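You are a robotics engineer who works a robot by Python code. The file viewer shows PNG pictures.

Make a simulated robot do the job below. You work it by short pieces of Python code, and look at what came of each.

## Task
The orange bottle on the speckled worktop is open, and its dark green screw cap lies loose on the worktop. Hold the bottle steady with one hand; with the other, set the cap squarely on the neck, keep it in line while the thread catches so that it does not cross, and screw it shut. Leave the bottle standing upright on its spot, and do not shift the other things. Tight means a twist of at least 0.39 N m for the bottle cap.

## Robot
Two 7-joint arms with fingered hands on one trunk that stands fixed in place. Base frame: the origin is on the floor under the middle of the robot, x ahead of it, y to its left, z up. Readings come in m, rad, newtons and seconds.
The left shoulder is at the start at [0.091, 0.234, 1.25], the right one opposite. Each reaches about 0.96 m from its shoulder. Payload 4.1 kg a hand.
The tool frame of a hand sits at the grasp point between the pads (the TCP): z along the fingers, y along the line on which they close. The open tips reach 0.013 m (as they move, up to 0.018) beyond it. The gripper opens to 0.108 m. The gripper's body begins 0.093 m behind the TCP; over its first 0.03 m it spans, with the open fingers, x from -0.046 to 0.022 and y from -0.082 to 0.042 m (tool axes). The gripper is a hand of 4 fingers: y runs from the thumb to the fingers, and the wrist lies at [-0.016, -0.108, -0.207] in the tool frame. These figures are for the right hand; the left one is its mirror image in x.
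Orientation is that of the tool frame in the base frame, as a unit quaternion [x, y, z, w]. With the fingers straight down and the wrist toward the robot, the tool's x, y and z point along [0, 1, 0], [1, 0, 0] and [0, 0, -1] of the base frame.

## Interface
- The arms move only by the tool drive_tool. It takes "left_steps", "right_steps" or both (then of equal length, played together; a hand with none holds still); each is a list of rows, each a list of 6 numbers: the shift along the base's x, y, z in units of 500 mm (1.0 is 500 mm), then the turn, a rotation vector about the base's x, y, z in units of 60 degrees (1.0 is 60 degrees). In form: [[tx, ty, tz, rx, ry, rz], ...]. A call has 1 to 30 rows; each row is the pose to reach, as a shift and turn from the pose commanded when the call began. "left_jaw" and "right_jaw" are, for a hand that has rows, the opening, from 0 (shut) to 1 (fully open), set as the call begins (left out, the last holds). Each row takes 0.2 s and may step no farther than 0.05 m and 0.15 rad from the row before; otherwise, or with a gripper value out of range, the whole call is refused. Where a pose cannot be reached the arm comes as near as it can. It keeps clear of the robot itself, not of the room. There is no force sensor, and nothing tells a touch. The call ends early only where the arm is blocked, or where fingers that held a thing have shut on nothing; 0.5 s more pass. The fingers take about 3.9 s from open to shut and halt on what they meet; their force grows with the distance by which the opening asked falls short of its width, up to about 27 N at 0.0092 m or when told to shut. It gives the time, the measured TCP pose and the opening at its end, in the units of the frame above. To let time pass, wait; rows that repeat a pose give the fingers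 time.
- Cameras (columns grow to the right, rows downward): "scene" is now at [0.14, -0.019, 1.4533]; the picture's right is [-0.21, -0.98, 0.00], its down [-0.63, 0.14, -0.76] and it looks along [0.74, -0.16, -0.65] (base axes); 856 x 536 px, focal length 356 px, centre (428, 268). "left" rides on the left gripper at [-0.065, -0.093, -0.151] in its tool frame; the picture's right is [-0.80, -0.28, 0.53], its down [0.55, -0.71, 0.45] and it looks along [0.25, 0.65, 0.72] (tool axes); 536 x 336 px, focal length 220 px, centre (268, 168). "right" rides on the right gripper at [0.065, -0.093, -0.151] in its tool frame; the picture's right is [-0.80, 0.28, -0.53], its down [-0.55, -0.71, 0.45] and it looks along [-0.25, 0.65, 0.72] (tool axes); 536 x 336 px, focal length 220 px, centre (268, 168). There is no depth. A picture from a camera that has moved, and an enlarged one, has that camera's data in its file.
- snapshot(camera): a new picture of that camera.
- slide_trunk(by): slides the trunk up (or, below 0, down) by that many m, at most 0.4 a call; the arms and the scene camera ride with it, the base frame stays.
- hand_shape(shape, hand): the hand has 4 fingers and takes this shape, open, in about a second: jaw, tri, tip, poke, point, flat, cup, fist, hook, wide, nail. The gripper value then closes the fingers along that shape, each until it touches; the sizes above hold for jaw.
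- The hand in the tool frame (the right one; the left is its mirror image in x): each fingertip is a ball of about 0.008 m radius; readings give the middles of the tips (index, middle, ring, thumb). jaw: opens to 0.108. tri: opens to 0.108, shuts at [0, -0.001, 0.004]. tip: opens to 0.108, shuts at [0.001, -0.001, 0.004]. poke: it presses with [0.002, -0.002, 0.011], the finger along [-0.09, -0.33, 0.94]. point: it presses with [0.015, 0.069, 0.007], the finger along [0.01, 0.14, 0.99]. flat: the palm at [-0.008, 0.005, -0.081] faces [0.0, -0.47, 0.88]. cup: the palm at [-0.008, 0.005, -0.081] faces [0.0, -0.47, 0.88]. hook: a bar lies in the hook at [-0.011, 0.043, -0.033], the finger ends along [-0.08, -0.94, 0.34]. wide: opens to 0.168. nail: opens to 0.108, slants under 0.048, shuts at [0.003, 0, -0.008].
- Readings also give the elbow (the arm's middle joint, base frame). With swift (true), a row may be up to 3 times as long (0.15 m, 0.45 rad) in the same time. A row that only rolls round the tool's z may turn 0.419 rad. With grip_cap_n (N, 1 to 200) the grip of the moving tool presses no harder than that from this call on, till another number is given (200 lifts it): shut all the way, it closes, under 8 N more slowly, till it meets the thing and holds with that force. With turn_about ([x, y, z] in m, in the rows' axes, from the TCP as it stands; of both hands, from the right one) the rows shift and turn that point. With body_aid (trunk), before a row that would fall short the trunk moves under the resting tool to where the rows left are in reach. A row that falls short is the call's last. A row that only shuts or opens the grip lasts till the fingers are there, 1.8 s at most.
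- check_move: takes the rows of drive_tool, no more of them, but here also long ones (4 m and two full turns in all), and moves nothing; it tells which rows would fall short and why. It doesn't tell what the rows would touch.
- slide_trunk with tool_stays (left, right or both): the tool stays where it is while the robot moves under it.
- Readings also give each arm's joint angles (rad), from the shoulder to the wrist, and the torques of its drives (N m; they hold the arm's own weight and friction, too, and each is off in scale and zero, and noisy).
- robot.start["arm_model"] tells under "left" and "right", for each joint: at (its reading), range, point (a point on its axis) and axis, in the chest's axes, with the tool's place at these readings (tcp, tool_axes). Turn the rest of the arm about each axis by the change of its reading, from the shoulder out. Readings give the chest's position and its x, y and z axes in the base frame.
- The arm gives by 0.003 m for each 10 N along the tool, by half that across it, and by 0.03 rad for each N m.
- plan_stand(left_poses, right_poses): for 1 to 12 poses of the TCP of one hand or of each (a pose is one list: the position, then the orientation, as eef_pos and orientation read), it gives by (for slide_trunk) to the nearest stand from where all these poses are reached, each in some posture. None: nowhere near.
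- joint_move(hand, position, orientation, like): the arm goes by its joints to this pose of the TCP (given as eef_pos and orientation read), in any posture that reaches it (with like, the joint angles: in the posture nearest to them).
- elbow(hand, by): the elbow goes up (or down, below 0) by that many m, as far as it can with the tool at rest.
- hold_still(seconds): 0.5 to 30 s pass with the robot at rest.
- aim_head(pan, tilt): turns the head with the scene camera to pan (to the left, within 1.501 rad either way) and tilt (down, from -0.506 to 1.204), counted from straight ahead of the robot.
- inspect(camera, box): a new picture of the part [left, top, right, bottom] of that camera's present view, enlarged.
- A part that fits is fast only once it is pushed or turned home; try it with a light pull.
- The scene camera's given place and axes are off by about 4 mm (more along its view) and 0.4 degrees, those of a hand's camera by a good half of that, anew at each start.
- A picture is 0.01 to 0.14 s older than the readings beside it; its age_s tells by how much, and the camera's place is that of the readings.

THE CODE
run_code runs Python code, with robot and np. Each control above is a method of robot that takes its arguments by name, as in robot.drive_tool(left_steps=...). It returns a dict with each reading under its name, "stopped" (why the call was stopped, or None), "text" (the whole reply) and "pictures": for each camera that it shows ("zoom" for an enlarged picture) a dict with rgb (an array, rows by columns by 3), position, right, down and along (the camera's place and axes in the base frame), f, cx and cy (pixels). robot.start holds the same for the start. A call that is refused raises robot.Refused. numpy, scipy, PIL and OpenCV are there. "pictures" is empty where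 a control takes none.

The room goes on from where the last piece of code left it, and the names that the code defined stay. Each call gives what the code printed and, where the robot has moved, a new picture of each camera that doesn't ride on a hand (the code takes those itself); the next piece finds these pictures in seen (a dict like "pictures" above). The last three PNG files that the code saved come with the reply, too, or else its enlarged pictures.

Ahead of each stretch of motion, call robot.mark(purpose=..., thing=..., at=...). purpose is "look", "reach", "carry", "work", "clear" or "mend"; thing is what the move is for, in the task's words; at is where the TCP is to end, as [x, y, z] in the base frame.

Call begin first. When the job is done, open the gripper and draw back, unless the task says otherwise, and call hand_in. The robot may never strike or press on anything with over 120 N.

Request:
begin()

```text
The code runs in /workdir/runs/start0.
t: 0.0
left_eef_pos: [0.6796, 0.1663, 1.2177]
left_orientation: [0.707, 0.707, 0.0, -0.002]
left_grip_width: 0.1075
left_shape: jaw
left_fingertips: [[-0.0093, 0.0605, 0.0045], [0.0099, 0.0611, 0.0044], [0.0282, 0.0621, 0.0002], [0.0074, -0.0608, 0.0027]]
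left_joint angles: [1.309, 0.878, -0.719, 1.944, 1.056, -1.789, 1.119]
left_joint torques: [22.77, 5.6, 7.09, 2.27, -1.49, 0.69, -0.09]
left_elbow: [0.4195, 0.4387, 1.2459]
right_eef_pos: [0.4989, -0.2422, 1.2991]
right_orientation: [0.707, 0.707, -0.001, -0.001]
right_grip_width: 0.1078
right_shape: jaw
right_fingertips: [[0.0093, 0.0611, 0.0036], [-0.0097, 0.0621, 0.0043], [-0.028, 0.0617, 0.0004], [-0.0072, -0.0606, 0.0022]]
right_joint angles: [1.403, 1.278, -0.468, 1.976, -1.669, 1.888, -2.203]
right_joint torques: [14.12, 5.1, 5.42, -2.25, 0.16, -0.55, -0.28]
right_elbow: [0.3182, -0.5345, 1.3326]
trunk travel left (down, up): [-0.741, 0.199]
chest position: [0.0048, -0.0004, 1.2346]
chest axes: [[1.0, 0.0, -0.0042], [0.0, 1.0, 0.0005], [0.0042, -0.0005, 1.0]]
head pan, tilt: [-0.215, 0.702]
at 0 s; pictures: scene
```

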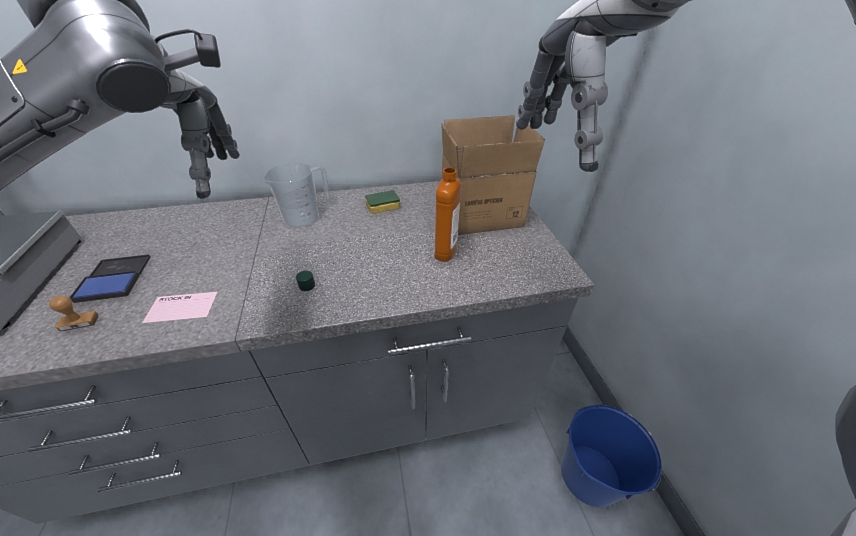

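```python
import json
from PIL import Image
S=robot.start
print(S.keys())
print(S['arm_model'])
def cam(p): return {k:(np.round(v,4).tolist() if k!='rgb' else None) for k,v in p.items() if k!='rgb' and not isinstance(v,str)}
print(cam(S['pictures']['scene']))
zb=robot.inspect(camera='scene',box=[390,155,510,275])['pictures']
zc=robot.inspect(camera='scene',box=[270,250,340,310])['pictures']
print(zb.keys()); zb=zb['zoom']; zc=zc['zoom']
print(cam(zb),zb['rgb'].shape); print(cam(zc),zc['rgb'].shape)
Image.fromarray(zb['rgb']).save('zb.png');Image.fromarray(zc['rgb']).save('zc.png')
pl=robot.snapshot(camera='left')['pictures']['left']
pr=robot.snapshot(camera='right')['pictures']['right']
print(cam(pl));print(cam(pr))
Image.fromarray(np.vstack([pl['rgb'],pr['rgb']])).resize((1072,1344)).save('lr.png')
```

```text
dict_keys(['stopped', 'text', 't', 'left_eef_pos', 'left_orientation', 'left_grip_width', 'left_shape', 'left_fingertips', 'left_joint angles', 'left_joint torques', 'left_elbow', 'right_eef_pos', 'right_orientation', 'right_grip_width', 'right_shape', 'right_fingertips', 'right_joint angles', 'right_joint torques', 'right_elbow', 'trunk travel left (down, up)', 'chest position', 'chest axes', 'head pan, tilt', 'pictures', 'arm_model'])
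{'left': {'at': [1.30812, 0.8772, -0.7182, 1.94447, 1.05558, -1.78826, 1.11928], 'range': [[-1.15192, 2.96706], [-0.40143, 2.56563], [-2.56563, 2.56563], [0.03491, 2.51327], [-2.86234, 2.86234], [-2.00713, 2.00713], [-3.00197, 3.00197]], 'point': [[0.0648, 0.1663, 0.0005], [0.0857, 0.2351, 0.0159], [0.1787, 0.3024, 0.0109], [0.4127, 0.4368, 0.0133], [0.4646, 0.353, 0.0626], [0.5578, 0.1843, 0.1949], [0.5912, 0.1843, 0.1512]], 'axis': [[0.0012, -0.9555, -0.295], [0.2557, -0.2849, 0.9238], [-0.8095, -0.5856, 0.0435], [0.2297, -0.3839, -0.8943], [-0.2077, 0.8784, -0.4304], [-0.7143, -0.4368, -0.5468], [-0.6078, -0.0002, 0.7941]], 'slides': [False, False, False, False, False, False, False], 'tcp': [0.6676, 0.1681, -0.0112], 'tool_axes': [[-0.0005, 1.0, -0.0001], [1.0, 0.0005, 0.0075], [0.0075, -0.0001, -1.0]]}, 'right': {'at': [1.40359, 1.27776, -0.46862, 1.97641, -1.66888, 1.8881, -2.20208], 'range': [[-1.15192, 2.96706], [-0.40143, 2.56563], [-2.56563, 2.56563], [0.03491, 2.51327], [-2.86234, 2.86234], [-2.00713, 2.00713], [-3.00197, 3.00197]], 'point': [[0.0648, -0.165, 0.0007], [0.0862, -0.2333, 0.0181], [0.1494, -0.3274, 0.0364], [0.3131, -0.5319, 0.1013], [0.3625, -0.4685, 0.1768], [0.3782, -0.2578, 0.2769], [0.4116, -0.2579, 0.2332]], 'axis': [[-0.0012, -0.9552, 0.296], [-0.1624, -0.2919, -0.9426], [0.5504, -0.8196, 0.1589], [-0.6573, -0.308, 0.6878], [0.2558, 0.7673, 0.5881], [-0.641, 0.59, -0.4909], [0.6077, -0.0006, -0.7942]], 'slides': [False, False, False, False, False, False, False], 'tcp': [0.4879, -0.2418, 0.0707], 'tool_axes': [[0.0001, 1.0, -0.0006], [1.0, -0.0001, 0.0073], [0.0073, -0.0006, -1.0]]}}
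{'position': [0.14, -0.019, 1.4533], 'right': [-0.213, -0.977, 0.0004], 'down': [-0.6342, 0.1379, -0.7608], 'along': [0.7433, -0.1623, -0.649], 'f': 355.9, 'cx': 428.0, 'cy': 268.0, 'age_s': 0.036}
dict_keys(['zoom'])
{'position': [0.14, -0.019, 1.4533], 'right': [-0.213, -0.977, 0.0004], 'down': [-0.6342, 0.1379, -0.7608], 'along': [0.7433, -0.1623, -0.649], 'f': 1589.9, 'cx': 329.7, 'cy': 504.7, 'age_s': 0.036} (536, 856, 3)
{'position': [0.14, -0.019, 1.4533], 'right': [-0.213, -0.977, 0.0004], 'down': [-0.6342, 0.1379, -0.7608], 'along': [0.7433, -0.1623, -0.649], 'f': 3179.7, 'cx': 1526.8, 'cy': 160.8, 'age_s': 0.036} (536, 856, 3)
{'position': [0.5855, 0.1009, 1.3695], 'right': [-0.282, -0.7975, -0.5333], 'down': [-0.7061, 0.5489, -0.4475], 'along': [0.6497, 0.2504, -0.7178], 'f': 220.2, 'cx': 268.0, 'cy': 168.0, 'age_s': 0.023}
{'position': [0.4072, -0.1786, 1.4507], 'right': [0.2833, -0.7981, 0.5316], 'down': [-0.7054, -0.5491, -0.4485], 'along': [0.6498, -0.248, -0.7185], 'f': 220.2, 'cx': 268.0, 'cy': 168.0, 'age_s': 0.035}
at 0 s; pictures: zb.png, zc.png, lr.png
```

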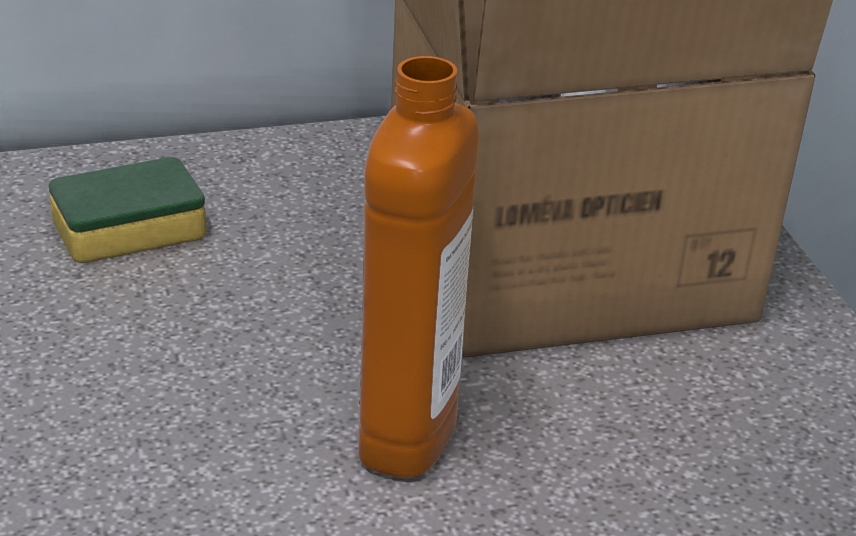

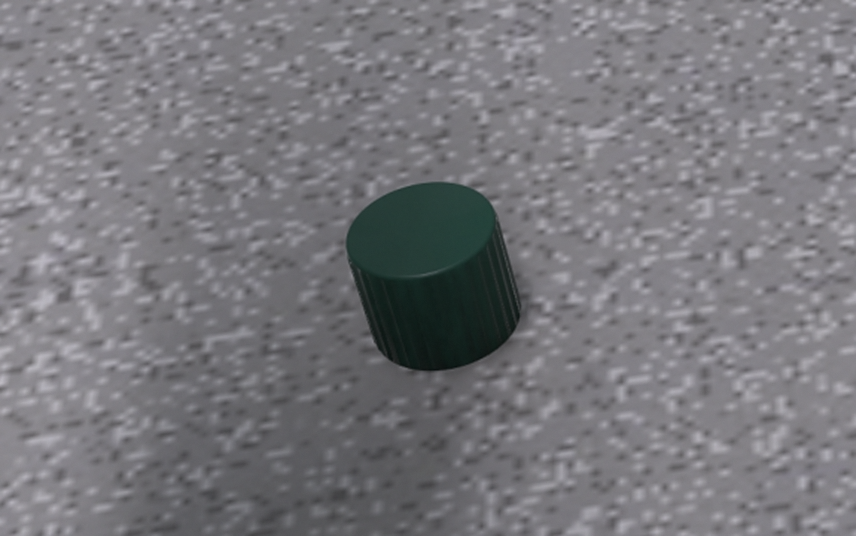

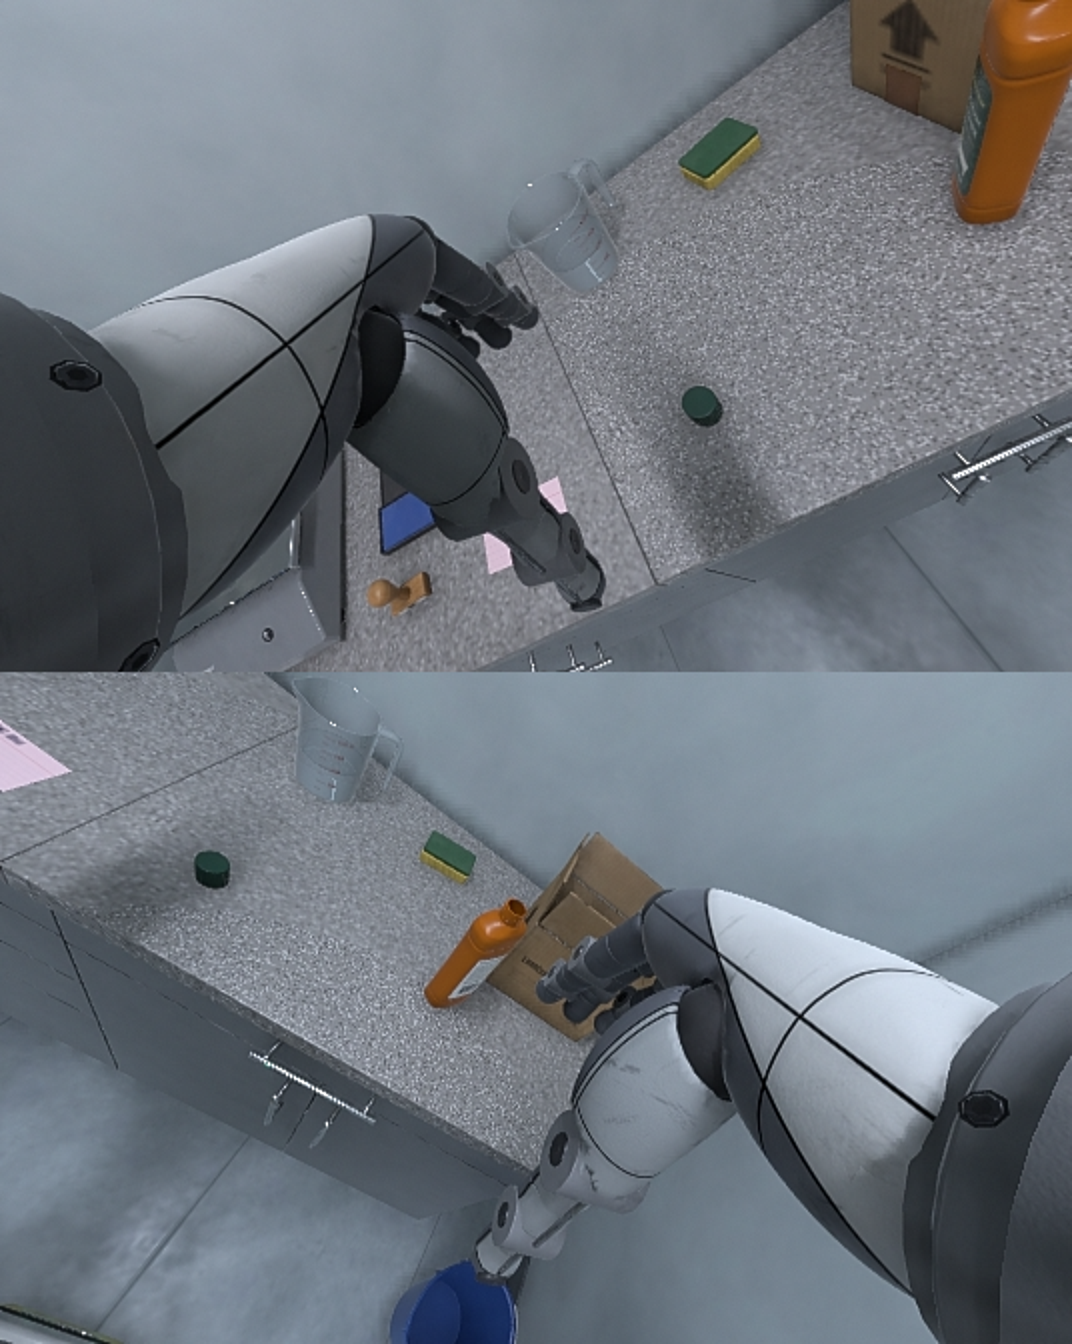

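```python
def zoom(c,box,name=None):
    p=robot.inspect(camera=c,box=box)['pictures']['zoom']
    if name: Image.fromarray(p['rgb']).save(name)
    return p
def ray(p,u,v):
    d=np.array(p['along'])+np.array(p['right'])*(u-p['cx'])/p['f']+np.array(p['down'])*(v-p['cy'])/p['f']
    return np.array(p['position']),d/np.linalg.norm(d)
def proj(p,X):
    d=np.array(X)-np.array(p['position'])
    z=d@np.array(p['along'])
    return np.stack([p['cx']+p['f']*(d@np.array(p['right']))/z,p['cy']+p['f']*(d@np.array(p['down']))/z],-1)
def tri(rays):
    A=np.zeros((3,3));b=np.zeros(3)
    for o,d in rays:
        M=np.eye(3)-np.outer(d,d);A+=M;b+=M@o
    X=np.linalg.solve(A,b)
    return X,[float(np.linalg.norm(np.cross(X-o,d))) for o,d in rays]
def onz(p,u,v,z):
    o,d=ray(p,u,v);return o+d*(z-o[2])/d[2]
lc=zoom('left',[320,183,384,223],'a.png')
rc=zoom('right',[74,79,138,119],'b.png')
rb=zoom('right',[180,105,292,175],'c.png')
print(lc['rgb'].shape)
```

```text
(336, 536, 3)
at 0 s; pictures: a.png, b.png, c.png
```

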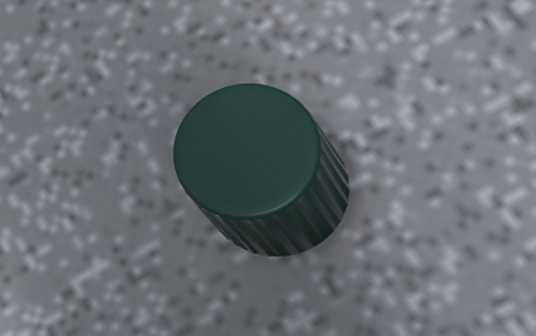

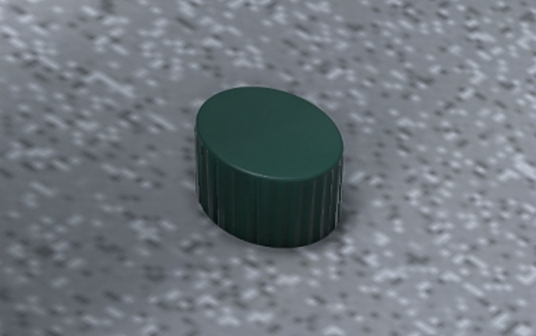

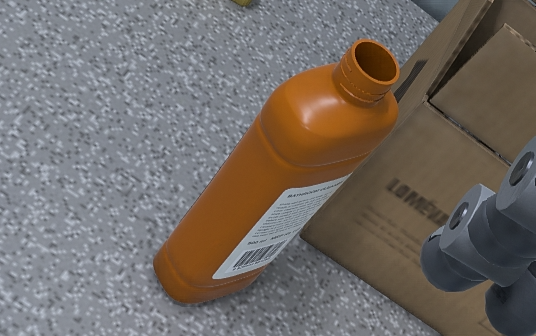

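```python
capT,e=tri([ray(zc,422,230),ray(lc,247,151),ray(rc,269.5,134)]);print(capT,e)
for r in [[ray(zc,422,230),ray(lc,247,151)],[ray(lc,247,151),ray(rc,269.5,134)]]: print(tri(r))
print(tri([ray(zb,427.5,69.5),ray(rb,376,62)]))
sn=zoom('scene',[425,160,473,190],'a.png')
rn=zoom('right',[233,106,281,136],'b.png')
lb=zoom('left',[408,0,536,120],'c.png')
```

```text
[0.79143514 0.12079131 0.90940776] [0.007378594484179913, 0.0023571973588416726, 0.005364512545302073]
(array([0.78544775, 0.12174409, 0.9198662 ]), [0.003912048113400581, 0.003912048113400637])
(array([0.79427226, 0.11900946, 0.90156156]), [0.0006786903248217493, 0.000678690324821881])
(array([ 0.83450714, -0.22267547,  1.11191097]), [0.004150018937001148, 0.004150018937000804])
at 0 s; pictures: a.png, b.png, c.png
```

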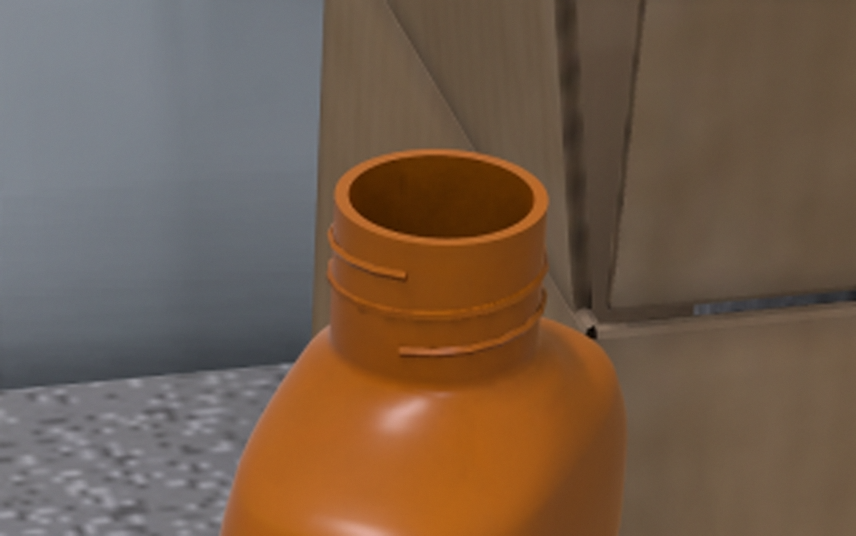

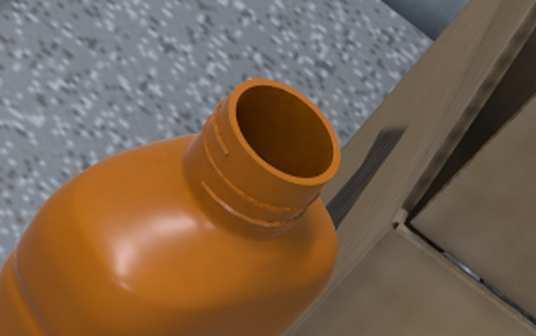

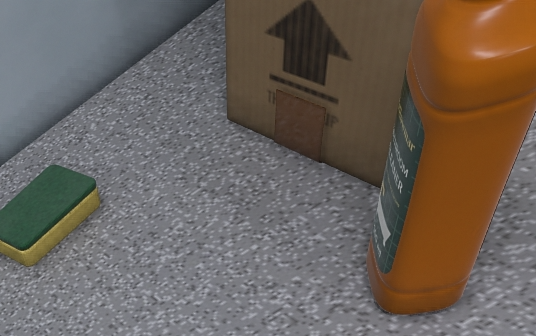

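```python
import cv2
from scipy.spatial.transform import Rotation as Rot
from scipy.optimize import least_squares
def rect(p,x0,x1,y0,y1,z,res=0.001):
    xs=np.arange(x0,x1-1e-9,res);ys=np.arange(y0,y1-1e-9,res)
    X,Y=np.meshgrid(xs,ys,indexing='ij')
    uv=proj(p,np.stack([X,Y,np.full_like(X,z)],-1)).astype(np.float32)
    return cv2.remap(p['rgb'],uv[...,0]-.5,uv[...,1]-.5,cv2.INTER_LINEAR)
def zoomat(c,full,X,w):
    H,W=full['rgb'].shape[:2]
    u,v=proj(full,X);h=w*H/W
    l=int(np.clip(u-w/2,0,W-w));t=int(np.clip(v-h/2,0,H-h))
    return zoom(c,[l,t,l+int(w),t+int(h)])
ps=S['pictures']['scene']
pts=[(0.76,0.05),(0.76,-0.1),(0.76,-0.25),(0.76,-0.38),(0.88,0.1),(0.88,-0.02),(0.88,-0.12),(0.98,-0.02),(0.98,-0.16),(0.75,0.17)]
tiles=[]
for (x,y) in pts:
    d={}
    for c,full,w in [('scene',ps,150),('left',pl,100),('right',pr,90)]:
        u,v=proj(full,[x,y,0.875]);H,W=full['rgb'].shape[:2]
        if 5<u<W-5 and 5<v<H-5: d[c]=zoomat(c,full,[x,y,0.875],w)
    tiles.append(d)
def g(im): 
    a=cv2.cvtColor(im,cv2.COLOR_RGB2GRAY).astype(np.float32)
    return cv2.GaussianBlur(a,(0,0),1)-cv2.GaussianBlur(a,(0,0),6)
def match(pa,pb,x,y,z,h=0.025,s=0.035):
    A=g(rect(pa,x-h,x+h,y-h,y+h,z));B=g(rect(pb,x-h-s,x+h+s,y-h-s,y+h+s,z))
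    r=cv2.matchTemplate(B,A,cv2.TM_CCOEFF_NORMED)
    i,j=np.unravel_index(r.argmax(),r.shape);m=r[i,j]
    di=dj=0
    if 0<i<r.shape[0]-1 and 0<j<r.shape[1]-1:
        di=.5*(r[i-1,j]-r[i+1,j])/(r[i-1,j]-2*m+r[i+1,j]);dj=.5*(r[i,j-1]-r[i,j+1])/(r[i,j-1]-2*m+r[i,j+1])
    return (i+di)*0.001-s,(j+dj)*0.001-s,m
for (x,y),d in zip(pts,tiles):
    print(x,y,{c:np.round(match(d['scene'],d[c],x,y,0.875),4).tolist() for c in d if c!='scene'})
Image.fromarray(np.hstack([rect(tiles[1][c],.70,.82,-.16,-.04,.875,0.0005) for c in tiles[1]])).save('a.png')
```

```text
0.76 0.05 {'left': [-0.0038, -0.0085, 0.8748], 'right': [-0.007, -0.0112, 0.9051]}
0.76 -0.1 {'left': [-0.0023, -0.0053, 0.9168], 'right': [-0.006, -0.008, 0.9386]}
0.76 -0.25 {'right': [-0.005, -0.0051, 0.9396]}
0.76 -0.38 {'right': [-0.0042, -0.0029, 0.9255]}
0.88 0.1 {'left': [-0.0081, -0.0095, 0.869], 'right': [-0.0116, -0.0123, 0.8604]}
0.88 -0.02 {'left': [-0.0069, -0.0067, 0.9119], 'right': [-0.0108, -0.0095, 0.8759]}
0.88 -0.12 {'left': [-0.0058, -0.0044, 0.8843], 'right': [-0.01, -0.0072, 0.8968]}
0.98 -0.02 {'left': [-0.0104, -0.0064, 0.8655], 'right': [-0.015, -0.0094, 0.8808]}
0.98 -0.16 {'left': [-0.0088, -0.0033, 0.906], 'right': [-0.0139, -0.006, 0.9039]}
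0.75 0.17 {'left': [-0.0045, -0.0114, 0.8606], 'right': [-0.0074, -0.0139, 0.9015]}
at 0 s; pictures: a.png
```

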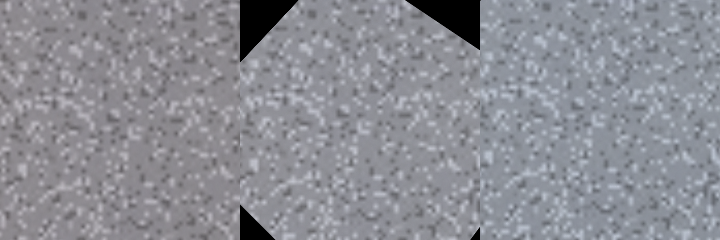

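```python
CAMS=['scene','left','right']
def corr(p,c6):
    Rm=np.array([p['right'],p['down'],p['along']]).T
    R2=Rm@Rot.from_rotvec(c6[3:]).as_matrix()
    q=dict(p);q['position']=np.array(p['position'])+Rm@c6[:3]
    q['right'],q['down'],q['along']=R2.T
    return q
def lite(p): return {k:v for k,v in p.items() if k!='rgb'}
plane_obs=[]  # list of lists (cam, pic, uv)
for (x,y),d in zip(pts,tiles):
    o=[('scene',lite(d['scene']),proj(d['scene'],[x,y,.875]))]
    for c in d:
        if c!='scene':
            dx,dy,m=match(d['scene'],d[c],x,y,.875)
            o.append((c,lite(d[c]),proj(d[c],[x+dx,y+dy,.875])))
    plane_obs.append(o)
free_obs={'cap':[('scene',lite(zc),(422,230)),('left',lite(lc),(247,151)),('right',lite(rc),(269.5,134))],
 'neck':[('scene',lite(sn),(441.5,198)),('right',lite(rn),(285,132))]}
def BA(verbose=True):
    names=list(free_obs)
    def un(v): return {c:v[6*i:6*i+6] for i,c in enumerate(CAMS)},v[18],v[19:19+2*len(plane_obs)].reshape(-1,2),v[19+2*len(plane_obs):].reshape(-1,3)
    def f(v):
        C,z,P,F=un(v);r=[]
        for c in CAMS:
            k=1 if c=='scene' else .6
            r+=list(C[c]/(k*np.array([.003,.003,.005,.005,.005,.005])))
        for o,X in list(zip(plane_obs,[[a,b,z] for a,b in P]))+list(zip([free_obs[n] for n in names],F)):
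            for c,p,uv in o:
                r+=list((proj(corr(p,C[c]),X)-uv)/p['f']/0.0005)
        return np.array(r)
    v0=np.concatenate([np.zeros(18),[.875]]+[onz(o[0][1],*o[0][2],.875)[:2] for o in plane_obs]+[tri([ray(p,*uv) for c,p,uv in free_obs[n]])[0] for n in names])
    s=least_squares(f,v0,x_scale=0.001)
    C,z,P,F=un(s.x);sd=np.sqrt(np.diag(np.linalg.inv(s.jac.T@s.jac)))
    if verbose:
        print('rms',np.sqrt(np.mean(s.fun[18:]**2)),'z',z,sd[18]);print({c:np.round(C[c],4) for c in C})
        print(dict(zip(names,np.round(F,4))),np.round(sd[-3*len(names):],4))
    return C,z,dict(zip(names,F))
C,zt,F=BA()
```

```text
rms 0.1751399750695341 z 0.8653401109619504 0.005054139152781667
{'scene': array([ 0.0028,  0.0001,  0.0091, -0.0067,  0.0046, -0.0065]), 'left': array([-0.0013,  0.0004,  0.0003, -0.0005, -0.0001,  0.002 ]), 'right': array([ 0.    ,  0.0004, -0.0021,  0.0011,  0.0026, -0.0005])}
{'cap': array([0.796 , 0.1206, 0.899 ]), 'neck': array([ 0.8495, -0.2281,  1.0984])} [0.0036 0.0021 0.0048 0.0043 0.0021 0.0035]
at 0 s; pictures: none, as the robot has not moved
```

```python
def circ(c,r,n=60,ax=None):
    t=np.linspace(0,2*np.pi,n)
    P=np.stack([r*np.cos(t),r*np.sin(t),0*t],-1)
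    if ax is not None: P=Rot.align_vectors([ax],[[0,0,1]])[0].apply(P)
    return np.array(c)+P
def draw(p,curves,col=(0,255,255),im=None):
    im=p['rgb'].copy() if im is None else im
    for P in curves:
        uv=((proj(p,P)-.5)*16).astype(np.int32)
        cv2.polylines(im,[uv],False,col,1,cv2.LINE_AA,4)
    return im
cs=lambda p:corr(p,C['scene']);cl=lambda p:corr(p,C['left']);cr=lambda p:corr(p,C['right'])
cap=F['cap'];neck=F['neck']
print('cap r',[np.linalg.norm(onz(cl(lc),*uv,cap[2])-cap) for uv in [(174,152),(320,150),(247,84),(247,218)]])
print('neck r',[np.linalg.norm(onz(cs(sn),*uv,neck[2])-neck) for uv in [(335,195),(548,201),(441,150),(441,246)]])
print('box',[onz(cs(zb),*uv,zt) for uv in [(465,356),(761,321)]],onz(cl(lb),228,119,zt),onz(cr(rb),300,237,zt))
print('edge',[onz(cs(ps),*uv,zt) for uv in [(237,341),(593,285),(0,377)]])
print('bottle base',[onz(cs(zb),*uv,zt) for uv in [(362,466),(385,475),(412,478),(428,470),(455,430)]])
print('bottle base l',[onz(cl(lb),*uv,zt) for uv in [(368,270),(378,305),(400,313),(440,310),(462,298)]])
print('bottle base r',[onz(cr(rb),*uv,zt) for uv in [(154,265),(165,290),(182,304),(220,297),(250,285)]])
def rrect(c,a,b,r,th):
    P=[]
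    for k,(sx,sy) in enumerate([(1,1),(-1,1),(-1,-1),(1,-1)]):
        for t in np.linspace(k*np.pi/2,(k+1)*np.pi/2,8): P.append([sx*(a-r)+r*np.cos(t),sy*(b-r)+r*np.sin(t),0])
    P.append(P[0]);return Rot.from_euler('z',th).apply(P)+c
cv=[circ(cap,.0197),circ([cap[0],cap[1],zt],.0197)]
Image.fromarray(np.vstack([draw(cl(lc),cv),draw(cr(rc),cv)])).save('a.png')
Image.fromarray(draw(cs(zc),cv)).save('b.png')
```

```text
cap r [np.float64(0.018836936777878947), np.float64(0.0179509407076346), np.float64(0.018653916372088818), np.float64(0.017925386040854738)]
neck r [np.float64(0.014661171420528364), np.float64(0.014541727018730962), np.float64(0.015030186094114929), np.float64(0.014492323867504058)]
box [array([ 0.92520183, -0.28440586,  0.86534011]), array([ 0.9241088 , -0.48342187,  0.86534011])] [ 1.09091163 -0.2755692   0.86534011] [ 0.92348896 -0.27524196  0.86534011]
edge [array([0.66153992, 0.25265703, 0.86534011]), array([ 0.66256836, -0.54265644,  0.86534011]), array([0.66407978, 0.65889123, 0.86534011])]
bottle base [array([ 0.83238809, -0.19629539,  0.86534011]), array([ 0.82182952, -0.20734743,  0.86534011]), array([ 0.81610236, -0.22181847,  0.86534011]), array([ 0.82118616, -0.23262453,  0.86534011]), array([ 0.85391716, -0.25789612,  0.86534011])]
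bottle base l [array([ 0.87180241, -0.21629141,  0.86534011]), array([ 0.84278974, -0.19823691,  0.86534011]), array([ 0.82861643, -0.20110967,  0.86534011]), array([ 0.81541537, -0.21612898,  0.86534011]), array([ 0.8149447 , -0.23006229,  0.86534011])]
bottle base r [array([ 0.82974209, -0.19804056,  0.86534011]), array([ 0.81757526, -0.21282254,  0.86534011]), array([ 0.81550884, -0.22703955,  0.86534011]), array([ 0.83734419, -0.24640107,  0.86534011]), array([ 0.86018999, -0.26024965,  0.86534011])]
at 0 s; pictures: a.png, b.png
```

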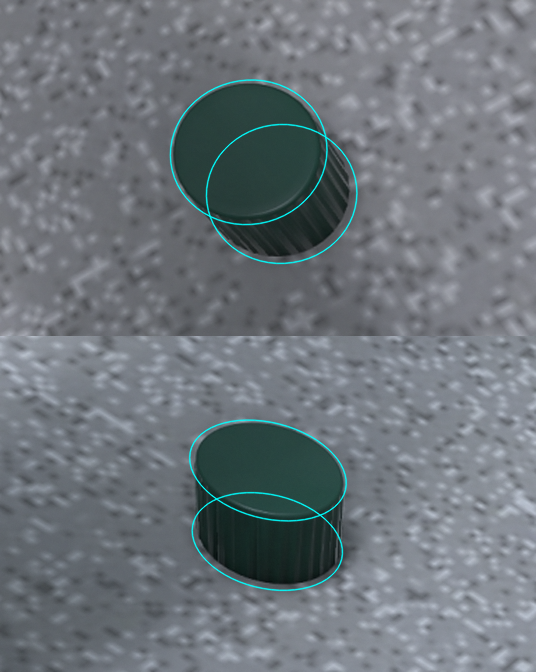

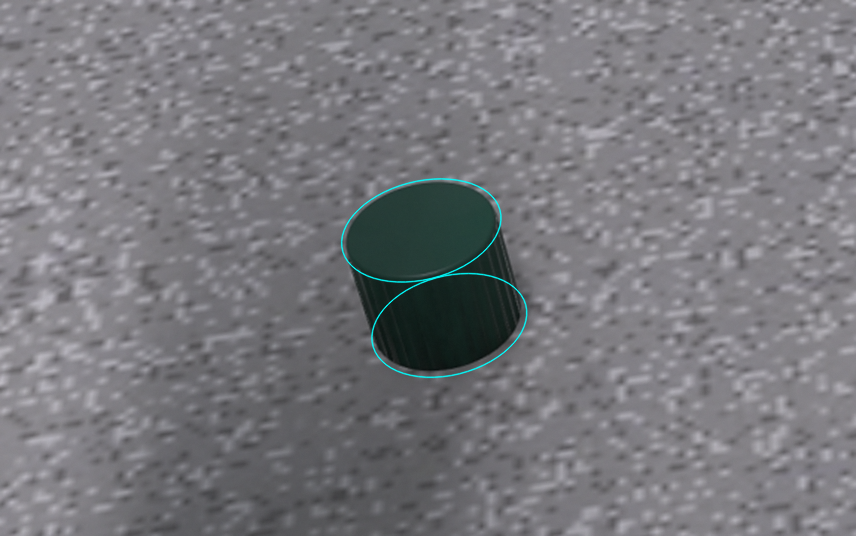

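```python
th=np.radians(-36)
cv=[rrect([neck[0],neck[1],z],.037,.0235,.013,th) for z in (zt+.004,zt+.025,zt+.165)]+[circ(neck,.0146),circ(neck-[0,0,.024],.0146)]
up=lambda im,k=1.6:cv2.resize(im,None,fx=k,fy=k,interpolation=cv2.INTER_CUBIC)
Image.fromarray(draw(cs(zb),cv)).save('a.png')
Image.fromarray(up(np.vstack([draw(cl(lb),cv),draw(cr(rb),cv)]))).save('b.png')
bx=zoom('scene',[390,105,598,235],'c.png')
```

```text
at 0 s; pictures: a.png, b.png, c.png
```

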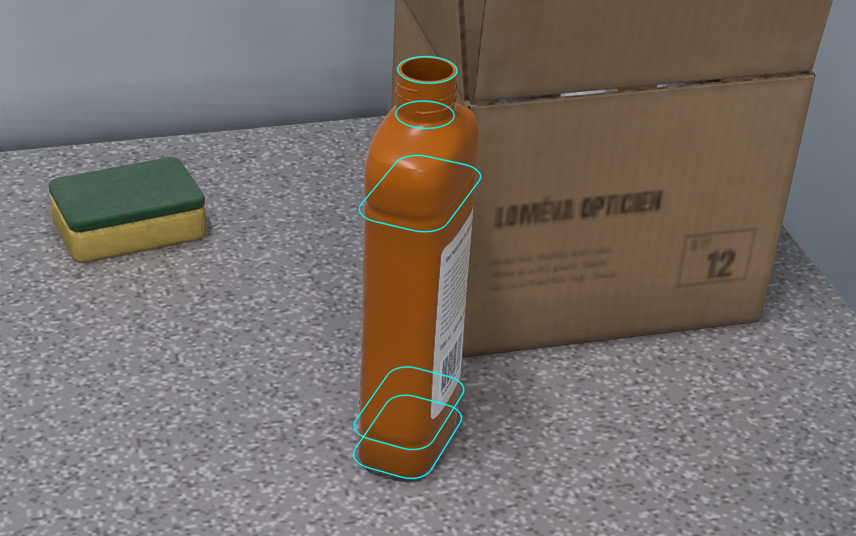

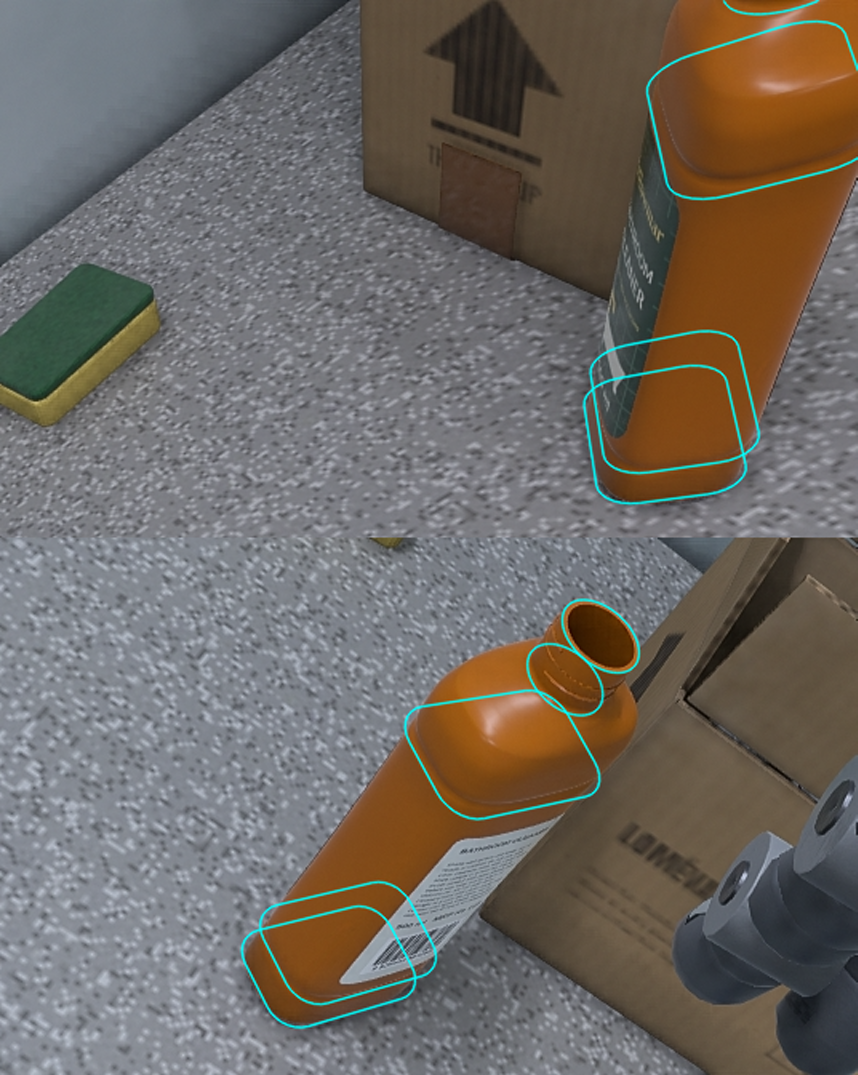

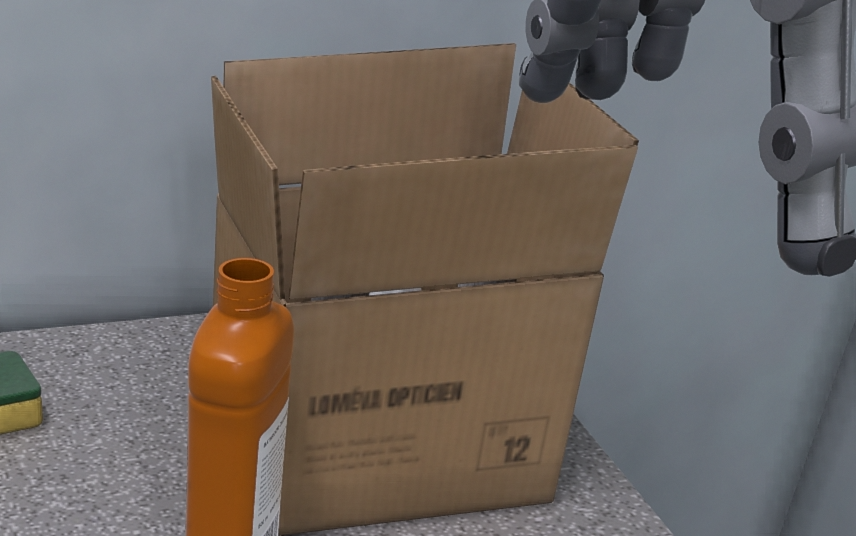

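```python
def Rdown(psi):
    y=np.array([np.cos(psi),np.sin(psi),0]);z=np.array([0,0,-1.]);return Rot.from_matrix(np.array([np.cross(y,z),y,z]).T)
def Rside(head,pitch):
    z=np.array([np.cos(head)*np.cos(pitch),np.sin(head)*np.cos(pitch),-np.sin(pitch)]);y=np.array([-np.sin(head),np.cos(head),0])
    return Rot.from_matrix(np.array([np.cross(y,z),y,z]).T)
pose=lambda p,R:[float(v) for v in list(p)+list(R.as_quat())]
rad=np.radians
AM=S['arm_model']
def fk(h,q,chest=None,axes=None):
    m=AM[h];T=np.eye(4);P=[];A=[]
    chest=np.array(S['chest position'] if chest is None else chest);Rc=np.array(S['chest axes'] if axes is None else axes).T
    for i in range(7):
        p=np.array(m['point'][i]);a=np.array(m['axis'][i]);a=a/np.linalg.norm(a)
        P.append(chest+Rc@(T[:3,:3]@p+T[:3,3]));A.append(Rc@T[:3,:3]@a)
        R=Rot.from_rotvec(a*(q[i]-m['at'][i])).as_matrix();M=np.eye(4);M[:3,:3]=R;M[:3,3]=p-R@p;T=T@M
    return chest+Rc@(T[:3,:3]@m['tcp']+T[:3,3]),Rot.from_matrix(Rc@T[:3,:3]@np.array(m['tool_axes']).T),np.array(P),np.array(A)
def ik(h,p,R,q0,dz=0,w=0.002):
    rg=np.array(AM[h]['range']);ch=np.array(S['chest position'])+[0,0,dz]
    def f(q):
        a,B,_,_=fk(h,q,ch);return np.r_[a-p,0.3*(B*R.inv()).as_rotvec(),w*(q-q0)]
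    s=least_squares(f,np.clip(q0,rg[:,0]+.021,rg[:,1]-.021),bounds=(rg[:,0]+.02,rg[:,1]-.02));return s.x,np.linalg.norm(s.fun[:6])
print(fk('right',S['right_joint angles'])[0],fk('left',S['left_joint angles'])[0])
for dz in (-0.05,-0.1,-0.15):
    print('dz',dz)
    for pit in (10,20):
        q,e=ik('left',np.array([.85,-.228,.97]),Rside(rad(-37),rad(pit)),np.array(S['left_joint angles']),dz);print(' L',pit,q.round(2),round(e,4),fk('left',q,np.array(S['chest position'])+[0,0,dz])[2][[3,5]].round(3).tolist())
    q,e=ik('right',np.array([.796,.12,.89]),Rdown(rad(30)),np.array(S['right_joint angles']),dz);print(' cap',q.round(2),round(e,4))
    for psi in (75,60,45,20,0,-20,-45,-60):
        q,e=ik('right',np.array([.85,-.228,1.11]),Rdown(rad(psi)),q,dz);print(' ',psi,q.round(2),round(e,4))
print(robot.plan_stand(left_poses=[pose([.85,-.228,.97],Rside(rad(-37),rad(15)))],right_poses=[pose([.796,.12,.89],Rdown(rad(30)))]+[pose([.85,-.228,1.11],Rdown(rad(a))) for a in (60,0,-45)])['text'])
print('flap',tri([ray(cs(bx),275,167),ray(cr(pr),274,(885-672)/2)]))
for uv in [(275,167),(305,171),(637,146),(213,77),(285,302)]:
    o,d=ray(cs(bx),*uv);print(uv,[(o+d*(x-o[0])/d[0]).round(3) for x in (.90,.924)])
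rx=zoom('right',[225,70,345,145],'a.png')
```

```text
[ 0.49309491 -0.24244624  1.30317973] [0.67238862 0.16820753 1.2208678 ]
dz -0.05
 L 10 [ 1.05 -0.38 -0.31  0.49 -1.24 -0.72  2.98] 0.0197 [[0.356, 0.034, 1.007], [0.612, -0.177, 1.006]]
 L 20 [ 1.24 -0.27 -1.02  0.43 -0.4  -0.9   2.98] 0.0004 [[0.387, 0.041, 1.051], [0.625, -0.194, 1.026]]
 cap [ 1.47  0.18 -1.33  0.54 -1.7   0.79 -2.98] 0.0014
  75 [ 1.78  0.45 -2.54  0.12 -2.84 -1.48 -1.33] 0.035
  60 [ 1.76  0.44 -2.55  0.07 -2.84 -1.4  -1.11] 0.0176
  45 [ 1.74  0.45 -2.55  0.05 -2.84 -1.32 -0.92] 0.0362
  20 [ 1.72  0.46 -2.55  0.05 -2.84 -1.18 -0.62] 0.0962
  0 [ 2.09  0.73 -2.55  1.18 -2.84 -0.21 -0.58] 0.1271
  -20 [ 1.84  0.75 -1.84  0.77 -1.44  1.05 -2.36] 0.0001
  -45 [ 1.87  0.6  -1.94  0.59 -1.48  1.28 -2.  ] 0.0
  -60 [ 1.84  0.46 -1.96  0.34 -1.47  1.44 -1.89] 0.0
dz -0.1
 L 10 [ 1.13 -0.38 -0.32  0.47 -1.18 -0.76  2.98] 0.0027 [[0.365, 0.027, 0.981], [0.619, -0.188, 0.992]]
 L 20 [ 1.35 -0.14 -1.27  0.66 -0.08 -1.05  2.98] 0.0001 [[0.419, 0.073, 1.033], [0.625, -0.194, 1.026]]
 cap [ 1.46  0.19 -1.06  0.6  -1.93  0.94 -2.98] 0.0003
  75 [ 2.14  0.97 -2.34  1.52 -1.57  0.08 -2.98] 0.2503
  60 [ 1.77  1.06 -1.62  1.38 -1.57  0.69 -2.98] 0.1997
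  45 [ 1.66  1.02 -1.39  1.23 -1.57  0.89 -2.98] 0.1425
  20 [ 1.64  0.9  -1.28  0.93 -1.57  1.07 -2.98] 0.0482
  0 [ 1.7   0.8  -1.33  0.71 -1.61  1.16 -2.85] 0.0
  -20 [ 1.77  0.74 -1.43  0.7  -1.74  1.26 -2.44] 0.0
  -45 [ 1.83  0.59 -1.52  0.5  -1.82  1.45 -2.09] 0.0
  -60 [ 1.84  0.4  -1.54  0.14 -1.86  1.54 -2.04] 0.0001
dz -0.15
 L 10 [ 1.24 -0.2  -0.89  0.65 -0.54 -0.97  2.98] 0.0003 [[0.403, 0.063, 0.957], [0.62, -0.19, 0.99]]
 L 20 [ 1.41 -0.09 -1.23  0.76 -0.01 -1.11  2.91] 0.0001 [[0.431, 0.082, 1.007], [0.625, -0.194, 1.026]]
 cap [ 1.51  0.21 -0.98  0.62 -1.96  1.03 -2.98] 0.0002
  75 [ 2.07  1.06 -2.07  1.52 -1.57  0.34 -2.98] 0.263
  60 [ 1.76  1.07 -1.47  1.35 -1.57  0.82 -2.98] 0.2082
  45 [ 1.69  1.02 -1.31  1.2  -1.57  0.98 -2.98] 0.1498
  20 [ 1.7   0.9  -1.25  0.9  -1.57  1.13 -2.98] 0.0557
  0 [ 1.77  0.76 -1.3   0.59 -1.6   1.23 -2.92] 0.0
  -20 [ 1.83  0.71 -1.41  0.58 -1.73  1.32 -2.53] 0.0
  -45 [ 1.89  0.54 -1.5   0.33 -1.82  1.48 -2.22] 0.0
  -60 [ 1.86  0.38 -0.56  0.12 -2.84  1.62 -2.12] 0.0074
by: None
flap (array([ 0.84510718, -0.23889807,  1.15567806]), [0.0001891139760624848, 0.00018911397606274693])
(275, 167) [array([ 0.9  , -0.256,  1.133]), array([ 0.924, -0.263,  1.123])]
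(305, 171) [array([ 0.9  , -0.273,  1.129]), array([ 0.924, -0.281,  1.119])]
(637, 146) [array([ 0.9  , -0.472,  1.128]), array([ 0.924, -0.486,  1.118])]
(213, 77) [array([ 0.9  , -0.219,  1.183]), array([ 0.924, -0.226,  1.175])]
(285, 302) [array([ 0.9  , -0.267,  1.051]), array([ 0.924, -0.275,  1.039])]
at 0 s; pictures: scene, a.png
```

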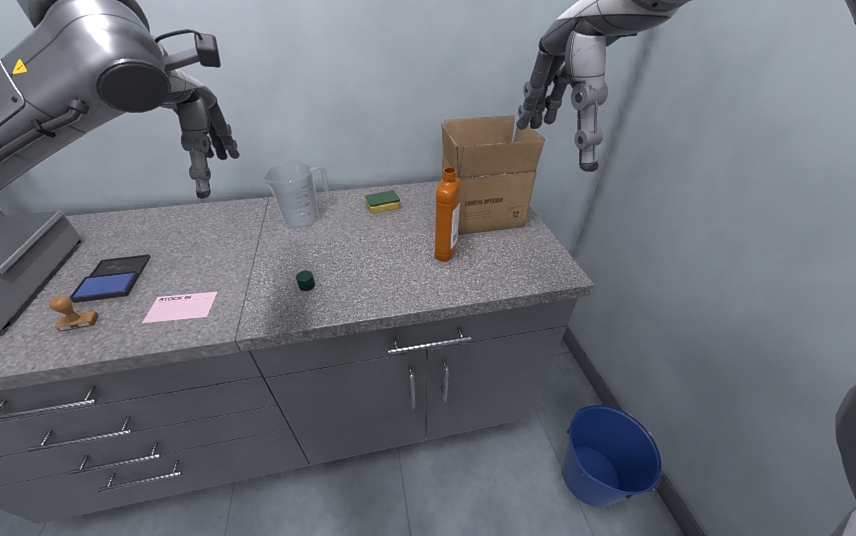

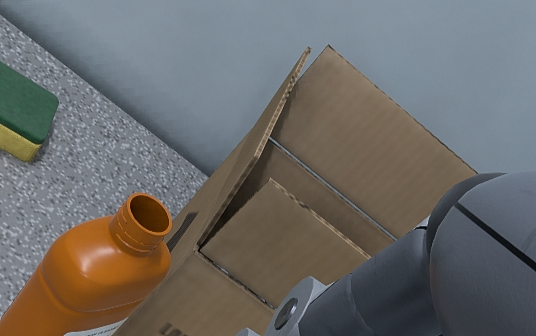

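```python
print('flaps',tri([ray(cs(bx),305,171),ray(cr(rx),272,180)]),tri([ray(cs(bx),275,167),ray(cr(rx),257,155)]),tri([ray(cs(bx),213,77),ray(cr(rx),308,48)]))
for pit in (5,15,25,35):
  for zz in (.96,1.0):
    print('L',pit,zz,robot.plan_stand(left_poses=[pose([.845,-.224,zz],Rside(rad(-37),rad(pit)))])['text'])
for a in (10,25,40): print('cap',a,robot.plan_stand(right_poses=[pose([.796,.12,.89],Rdown(rad(a)))])['text'])
for a in (60,50,40,0,-40,-50,-60): print('neck',a,robot.plan_stand(right_poses=[pose([.85,-.228,1.11],Rdown(rad(a)))])['text'])
for dz in (-0.03,-0.07,-0.1):
    print('dz',dz);ch=np.array(S['chest position'])+[0,0,dz]
    q,e=ik('right',np.array([.796,.12,.89]),Rdown(rad(30)),np.array([1.46,.19,-1.06,.6,1.2,-.94,0.16]),dz);print(' cap',q.round(2),round(e,4))
    q=np.array([1.7,.8,-1.33,.71,1.53,-1.16,.29])
    for psi in (0,25,45,55,0,-25,-45,-55):
        q,e=ik('right',np.array([.85,-.228,1.11]),Rdown(rad(psi)),q if psi else np.array([1.7,.8,-1.33,.71,1.53,-1.16,.29]),dz);print(' ',psi,q.round(2),round(e,4))
```

```text
flaps (array([ 0.91668444, -0.27915734,  1.12183543]), [0.0002750679140060526, 0.0002750679140061316]) (array([ 0.9290248 , -0.26475157,  1.12069465]), [0.00025412545913971226, 0.0002541254591398329]) (array([ 1.0765297 , -0.26539622,  1.12116001]), [0.00015809567856864655, 0.00015809567856868624])
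L 5 0.96 by: -0.2
L 5 1.0 by: -0.2
L 15 0.96 by: -0.2
L 15 1.0 by: -0.2
L 25 0.96 by: -0.2
L 25 1.0 by: -0.1
L 35 0.96 by: None
L 35 1.0 by: None
cap 10 by: -0.1
cap 25 by: -0.1
cap 40 by: -0.1
neck 60 by: None
neck 50 by: None
neck 40 by: 0.1
neck 0 by: 0.0
neck -40 by: 0.0
neck -50 by: 0.0
neck -60 by: None
dz -0.03
 cap [ 1.29  0.13 -1.13  0.92  0.87 -0.95  0.58] 0.0
  0 [ 1.57  0.85 -1.37  1.25  1.27 -1.1   0.83] 0.0
  25 [ 1.52  0.84 -1.22  1.13  1.52 -1.05  0.2 ] 0.0
  45 [ 1.52  0.74 -1.06  0.88  1.72 -1.18 -0.37] 0.0
  55 [ 1.56  0.65 -0.99  0.63  1.79 -1.3  -0.68] 0.0001
  0 [ 1.57  0.85 -1.37  1.25  1.27 -1.1   0.83] 0.0
  -25 [ 1.61  0.77 -1.43  1.21  1.15 -1.31  1.29] 0.0
  -45 [ 1.64  0.66 -1.46  1.07  1.15 -1.5   1.56] 0.0
  -55 [ 1.66  0.59 -1.48  0.96  1.16 -1.58  1.66] 0.0
dz -0.07
 cap [ 1.33  0.17 -1.11  0.98  0.9  -1.01  0.59] 0.0
  0 [ 1.64  0.84 -1.37  1.21  1.33 -1.14  0.79] 0.0
  25 [ 1.59  0.83 -1.21  1.08  1.56 -1.1   0.17] 0.0
  45 [ 1.59  0.73 -1.06  0.8   1.74 -1.24 -0.39] 0.0
  55 [ 1.65  0.59 -0.95  0.45  1.76 -1.38 -0.75] 0.0002
  0 [ 1.64  0.84 -1.37  1.21  1.33 -1.14  0.79] 0.0
  -25 [ 1.68  0.77 -1.44  1.18  1.21 -1.34  1.25] 0.0
  -45 [ 1.71  0.66 -1.48  1.03  1.2  -1.52  1.51] 0.0
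  -55 [ 1.73  0.58 -1.5   0.9   1.21 -1.6   1.61] 0.0
dz -0.1
 cap [ 1.37  0.19 -1.1   1.01  0.93 -1.05  0.6 ] 0.0
  0 [ 1.68  0.84 -1.36  1.17  1.37 -1.17  0.75] 0.0
  25 [ 1.63  0.82 -1.21  1.03  1.59 -1.15  0.14] 0.0
  45 [ 1.64  0.71 -1.05  0.72  1.75 -1.29 -0.42] 0.0001
  55 [ 1.69  0.55 -0.81  0.37  1.62 -1.45 -0.77] 0.0042
  0 [ 1.68  0.84 -1.36  1.17  1.37 -1.17  0.75] 0.0
  -25 [ 1.73  0.76 -1.44  1.13  1.25 -1.36  1.21] 0.0
  -45 [ 1.76  0.65 -1.49  0.98  1.24 -1.53  1.47] 0.0
  -55 [ 1.77  0.56 -1.51  0.84  1.25 -1.61  1.56] 0.0
at 0 s; pictures: scene
```

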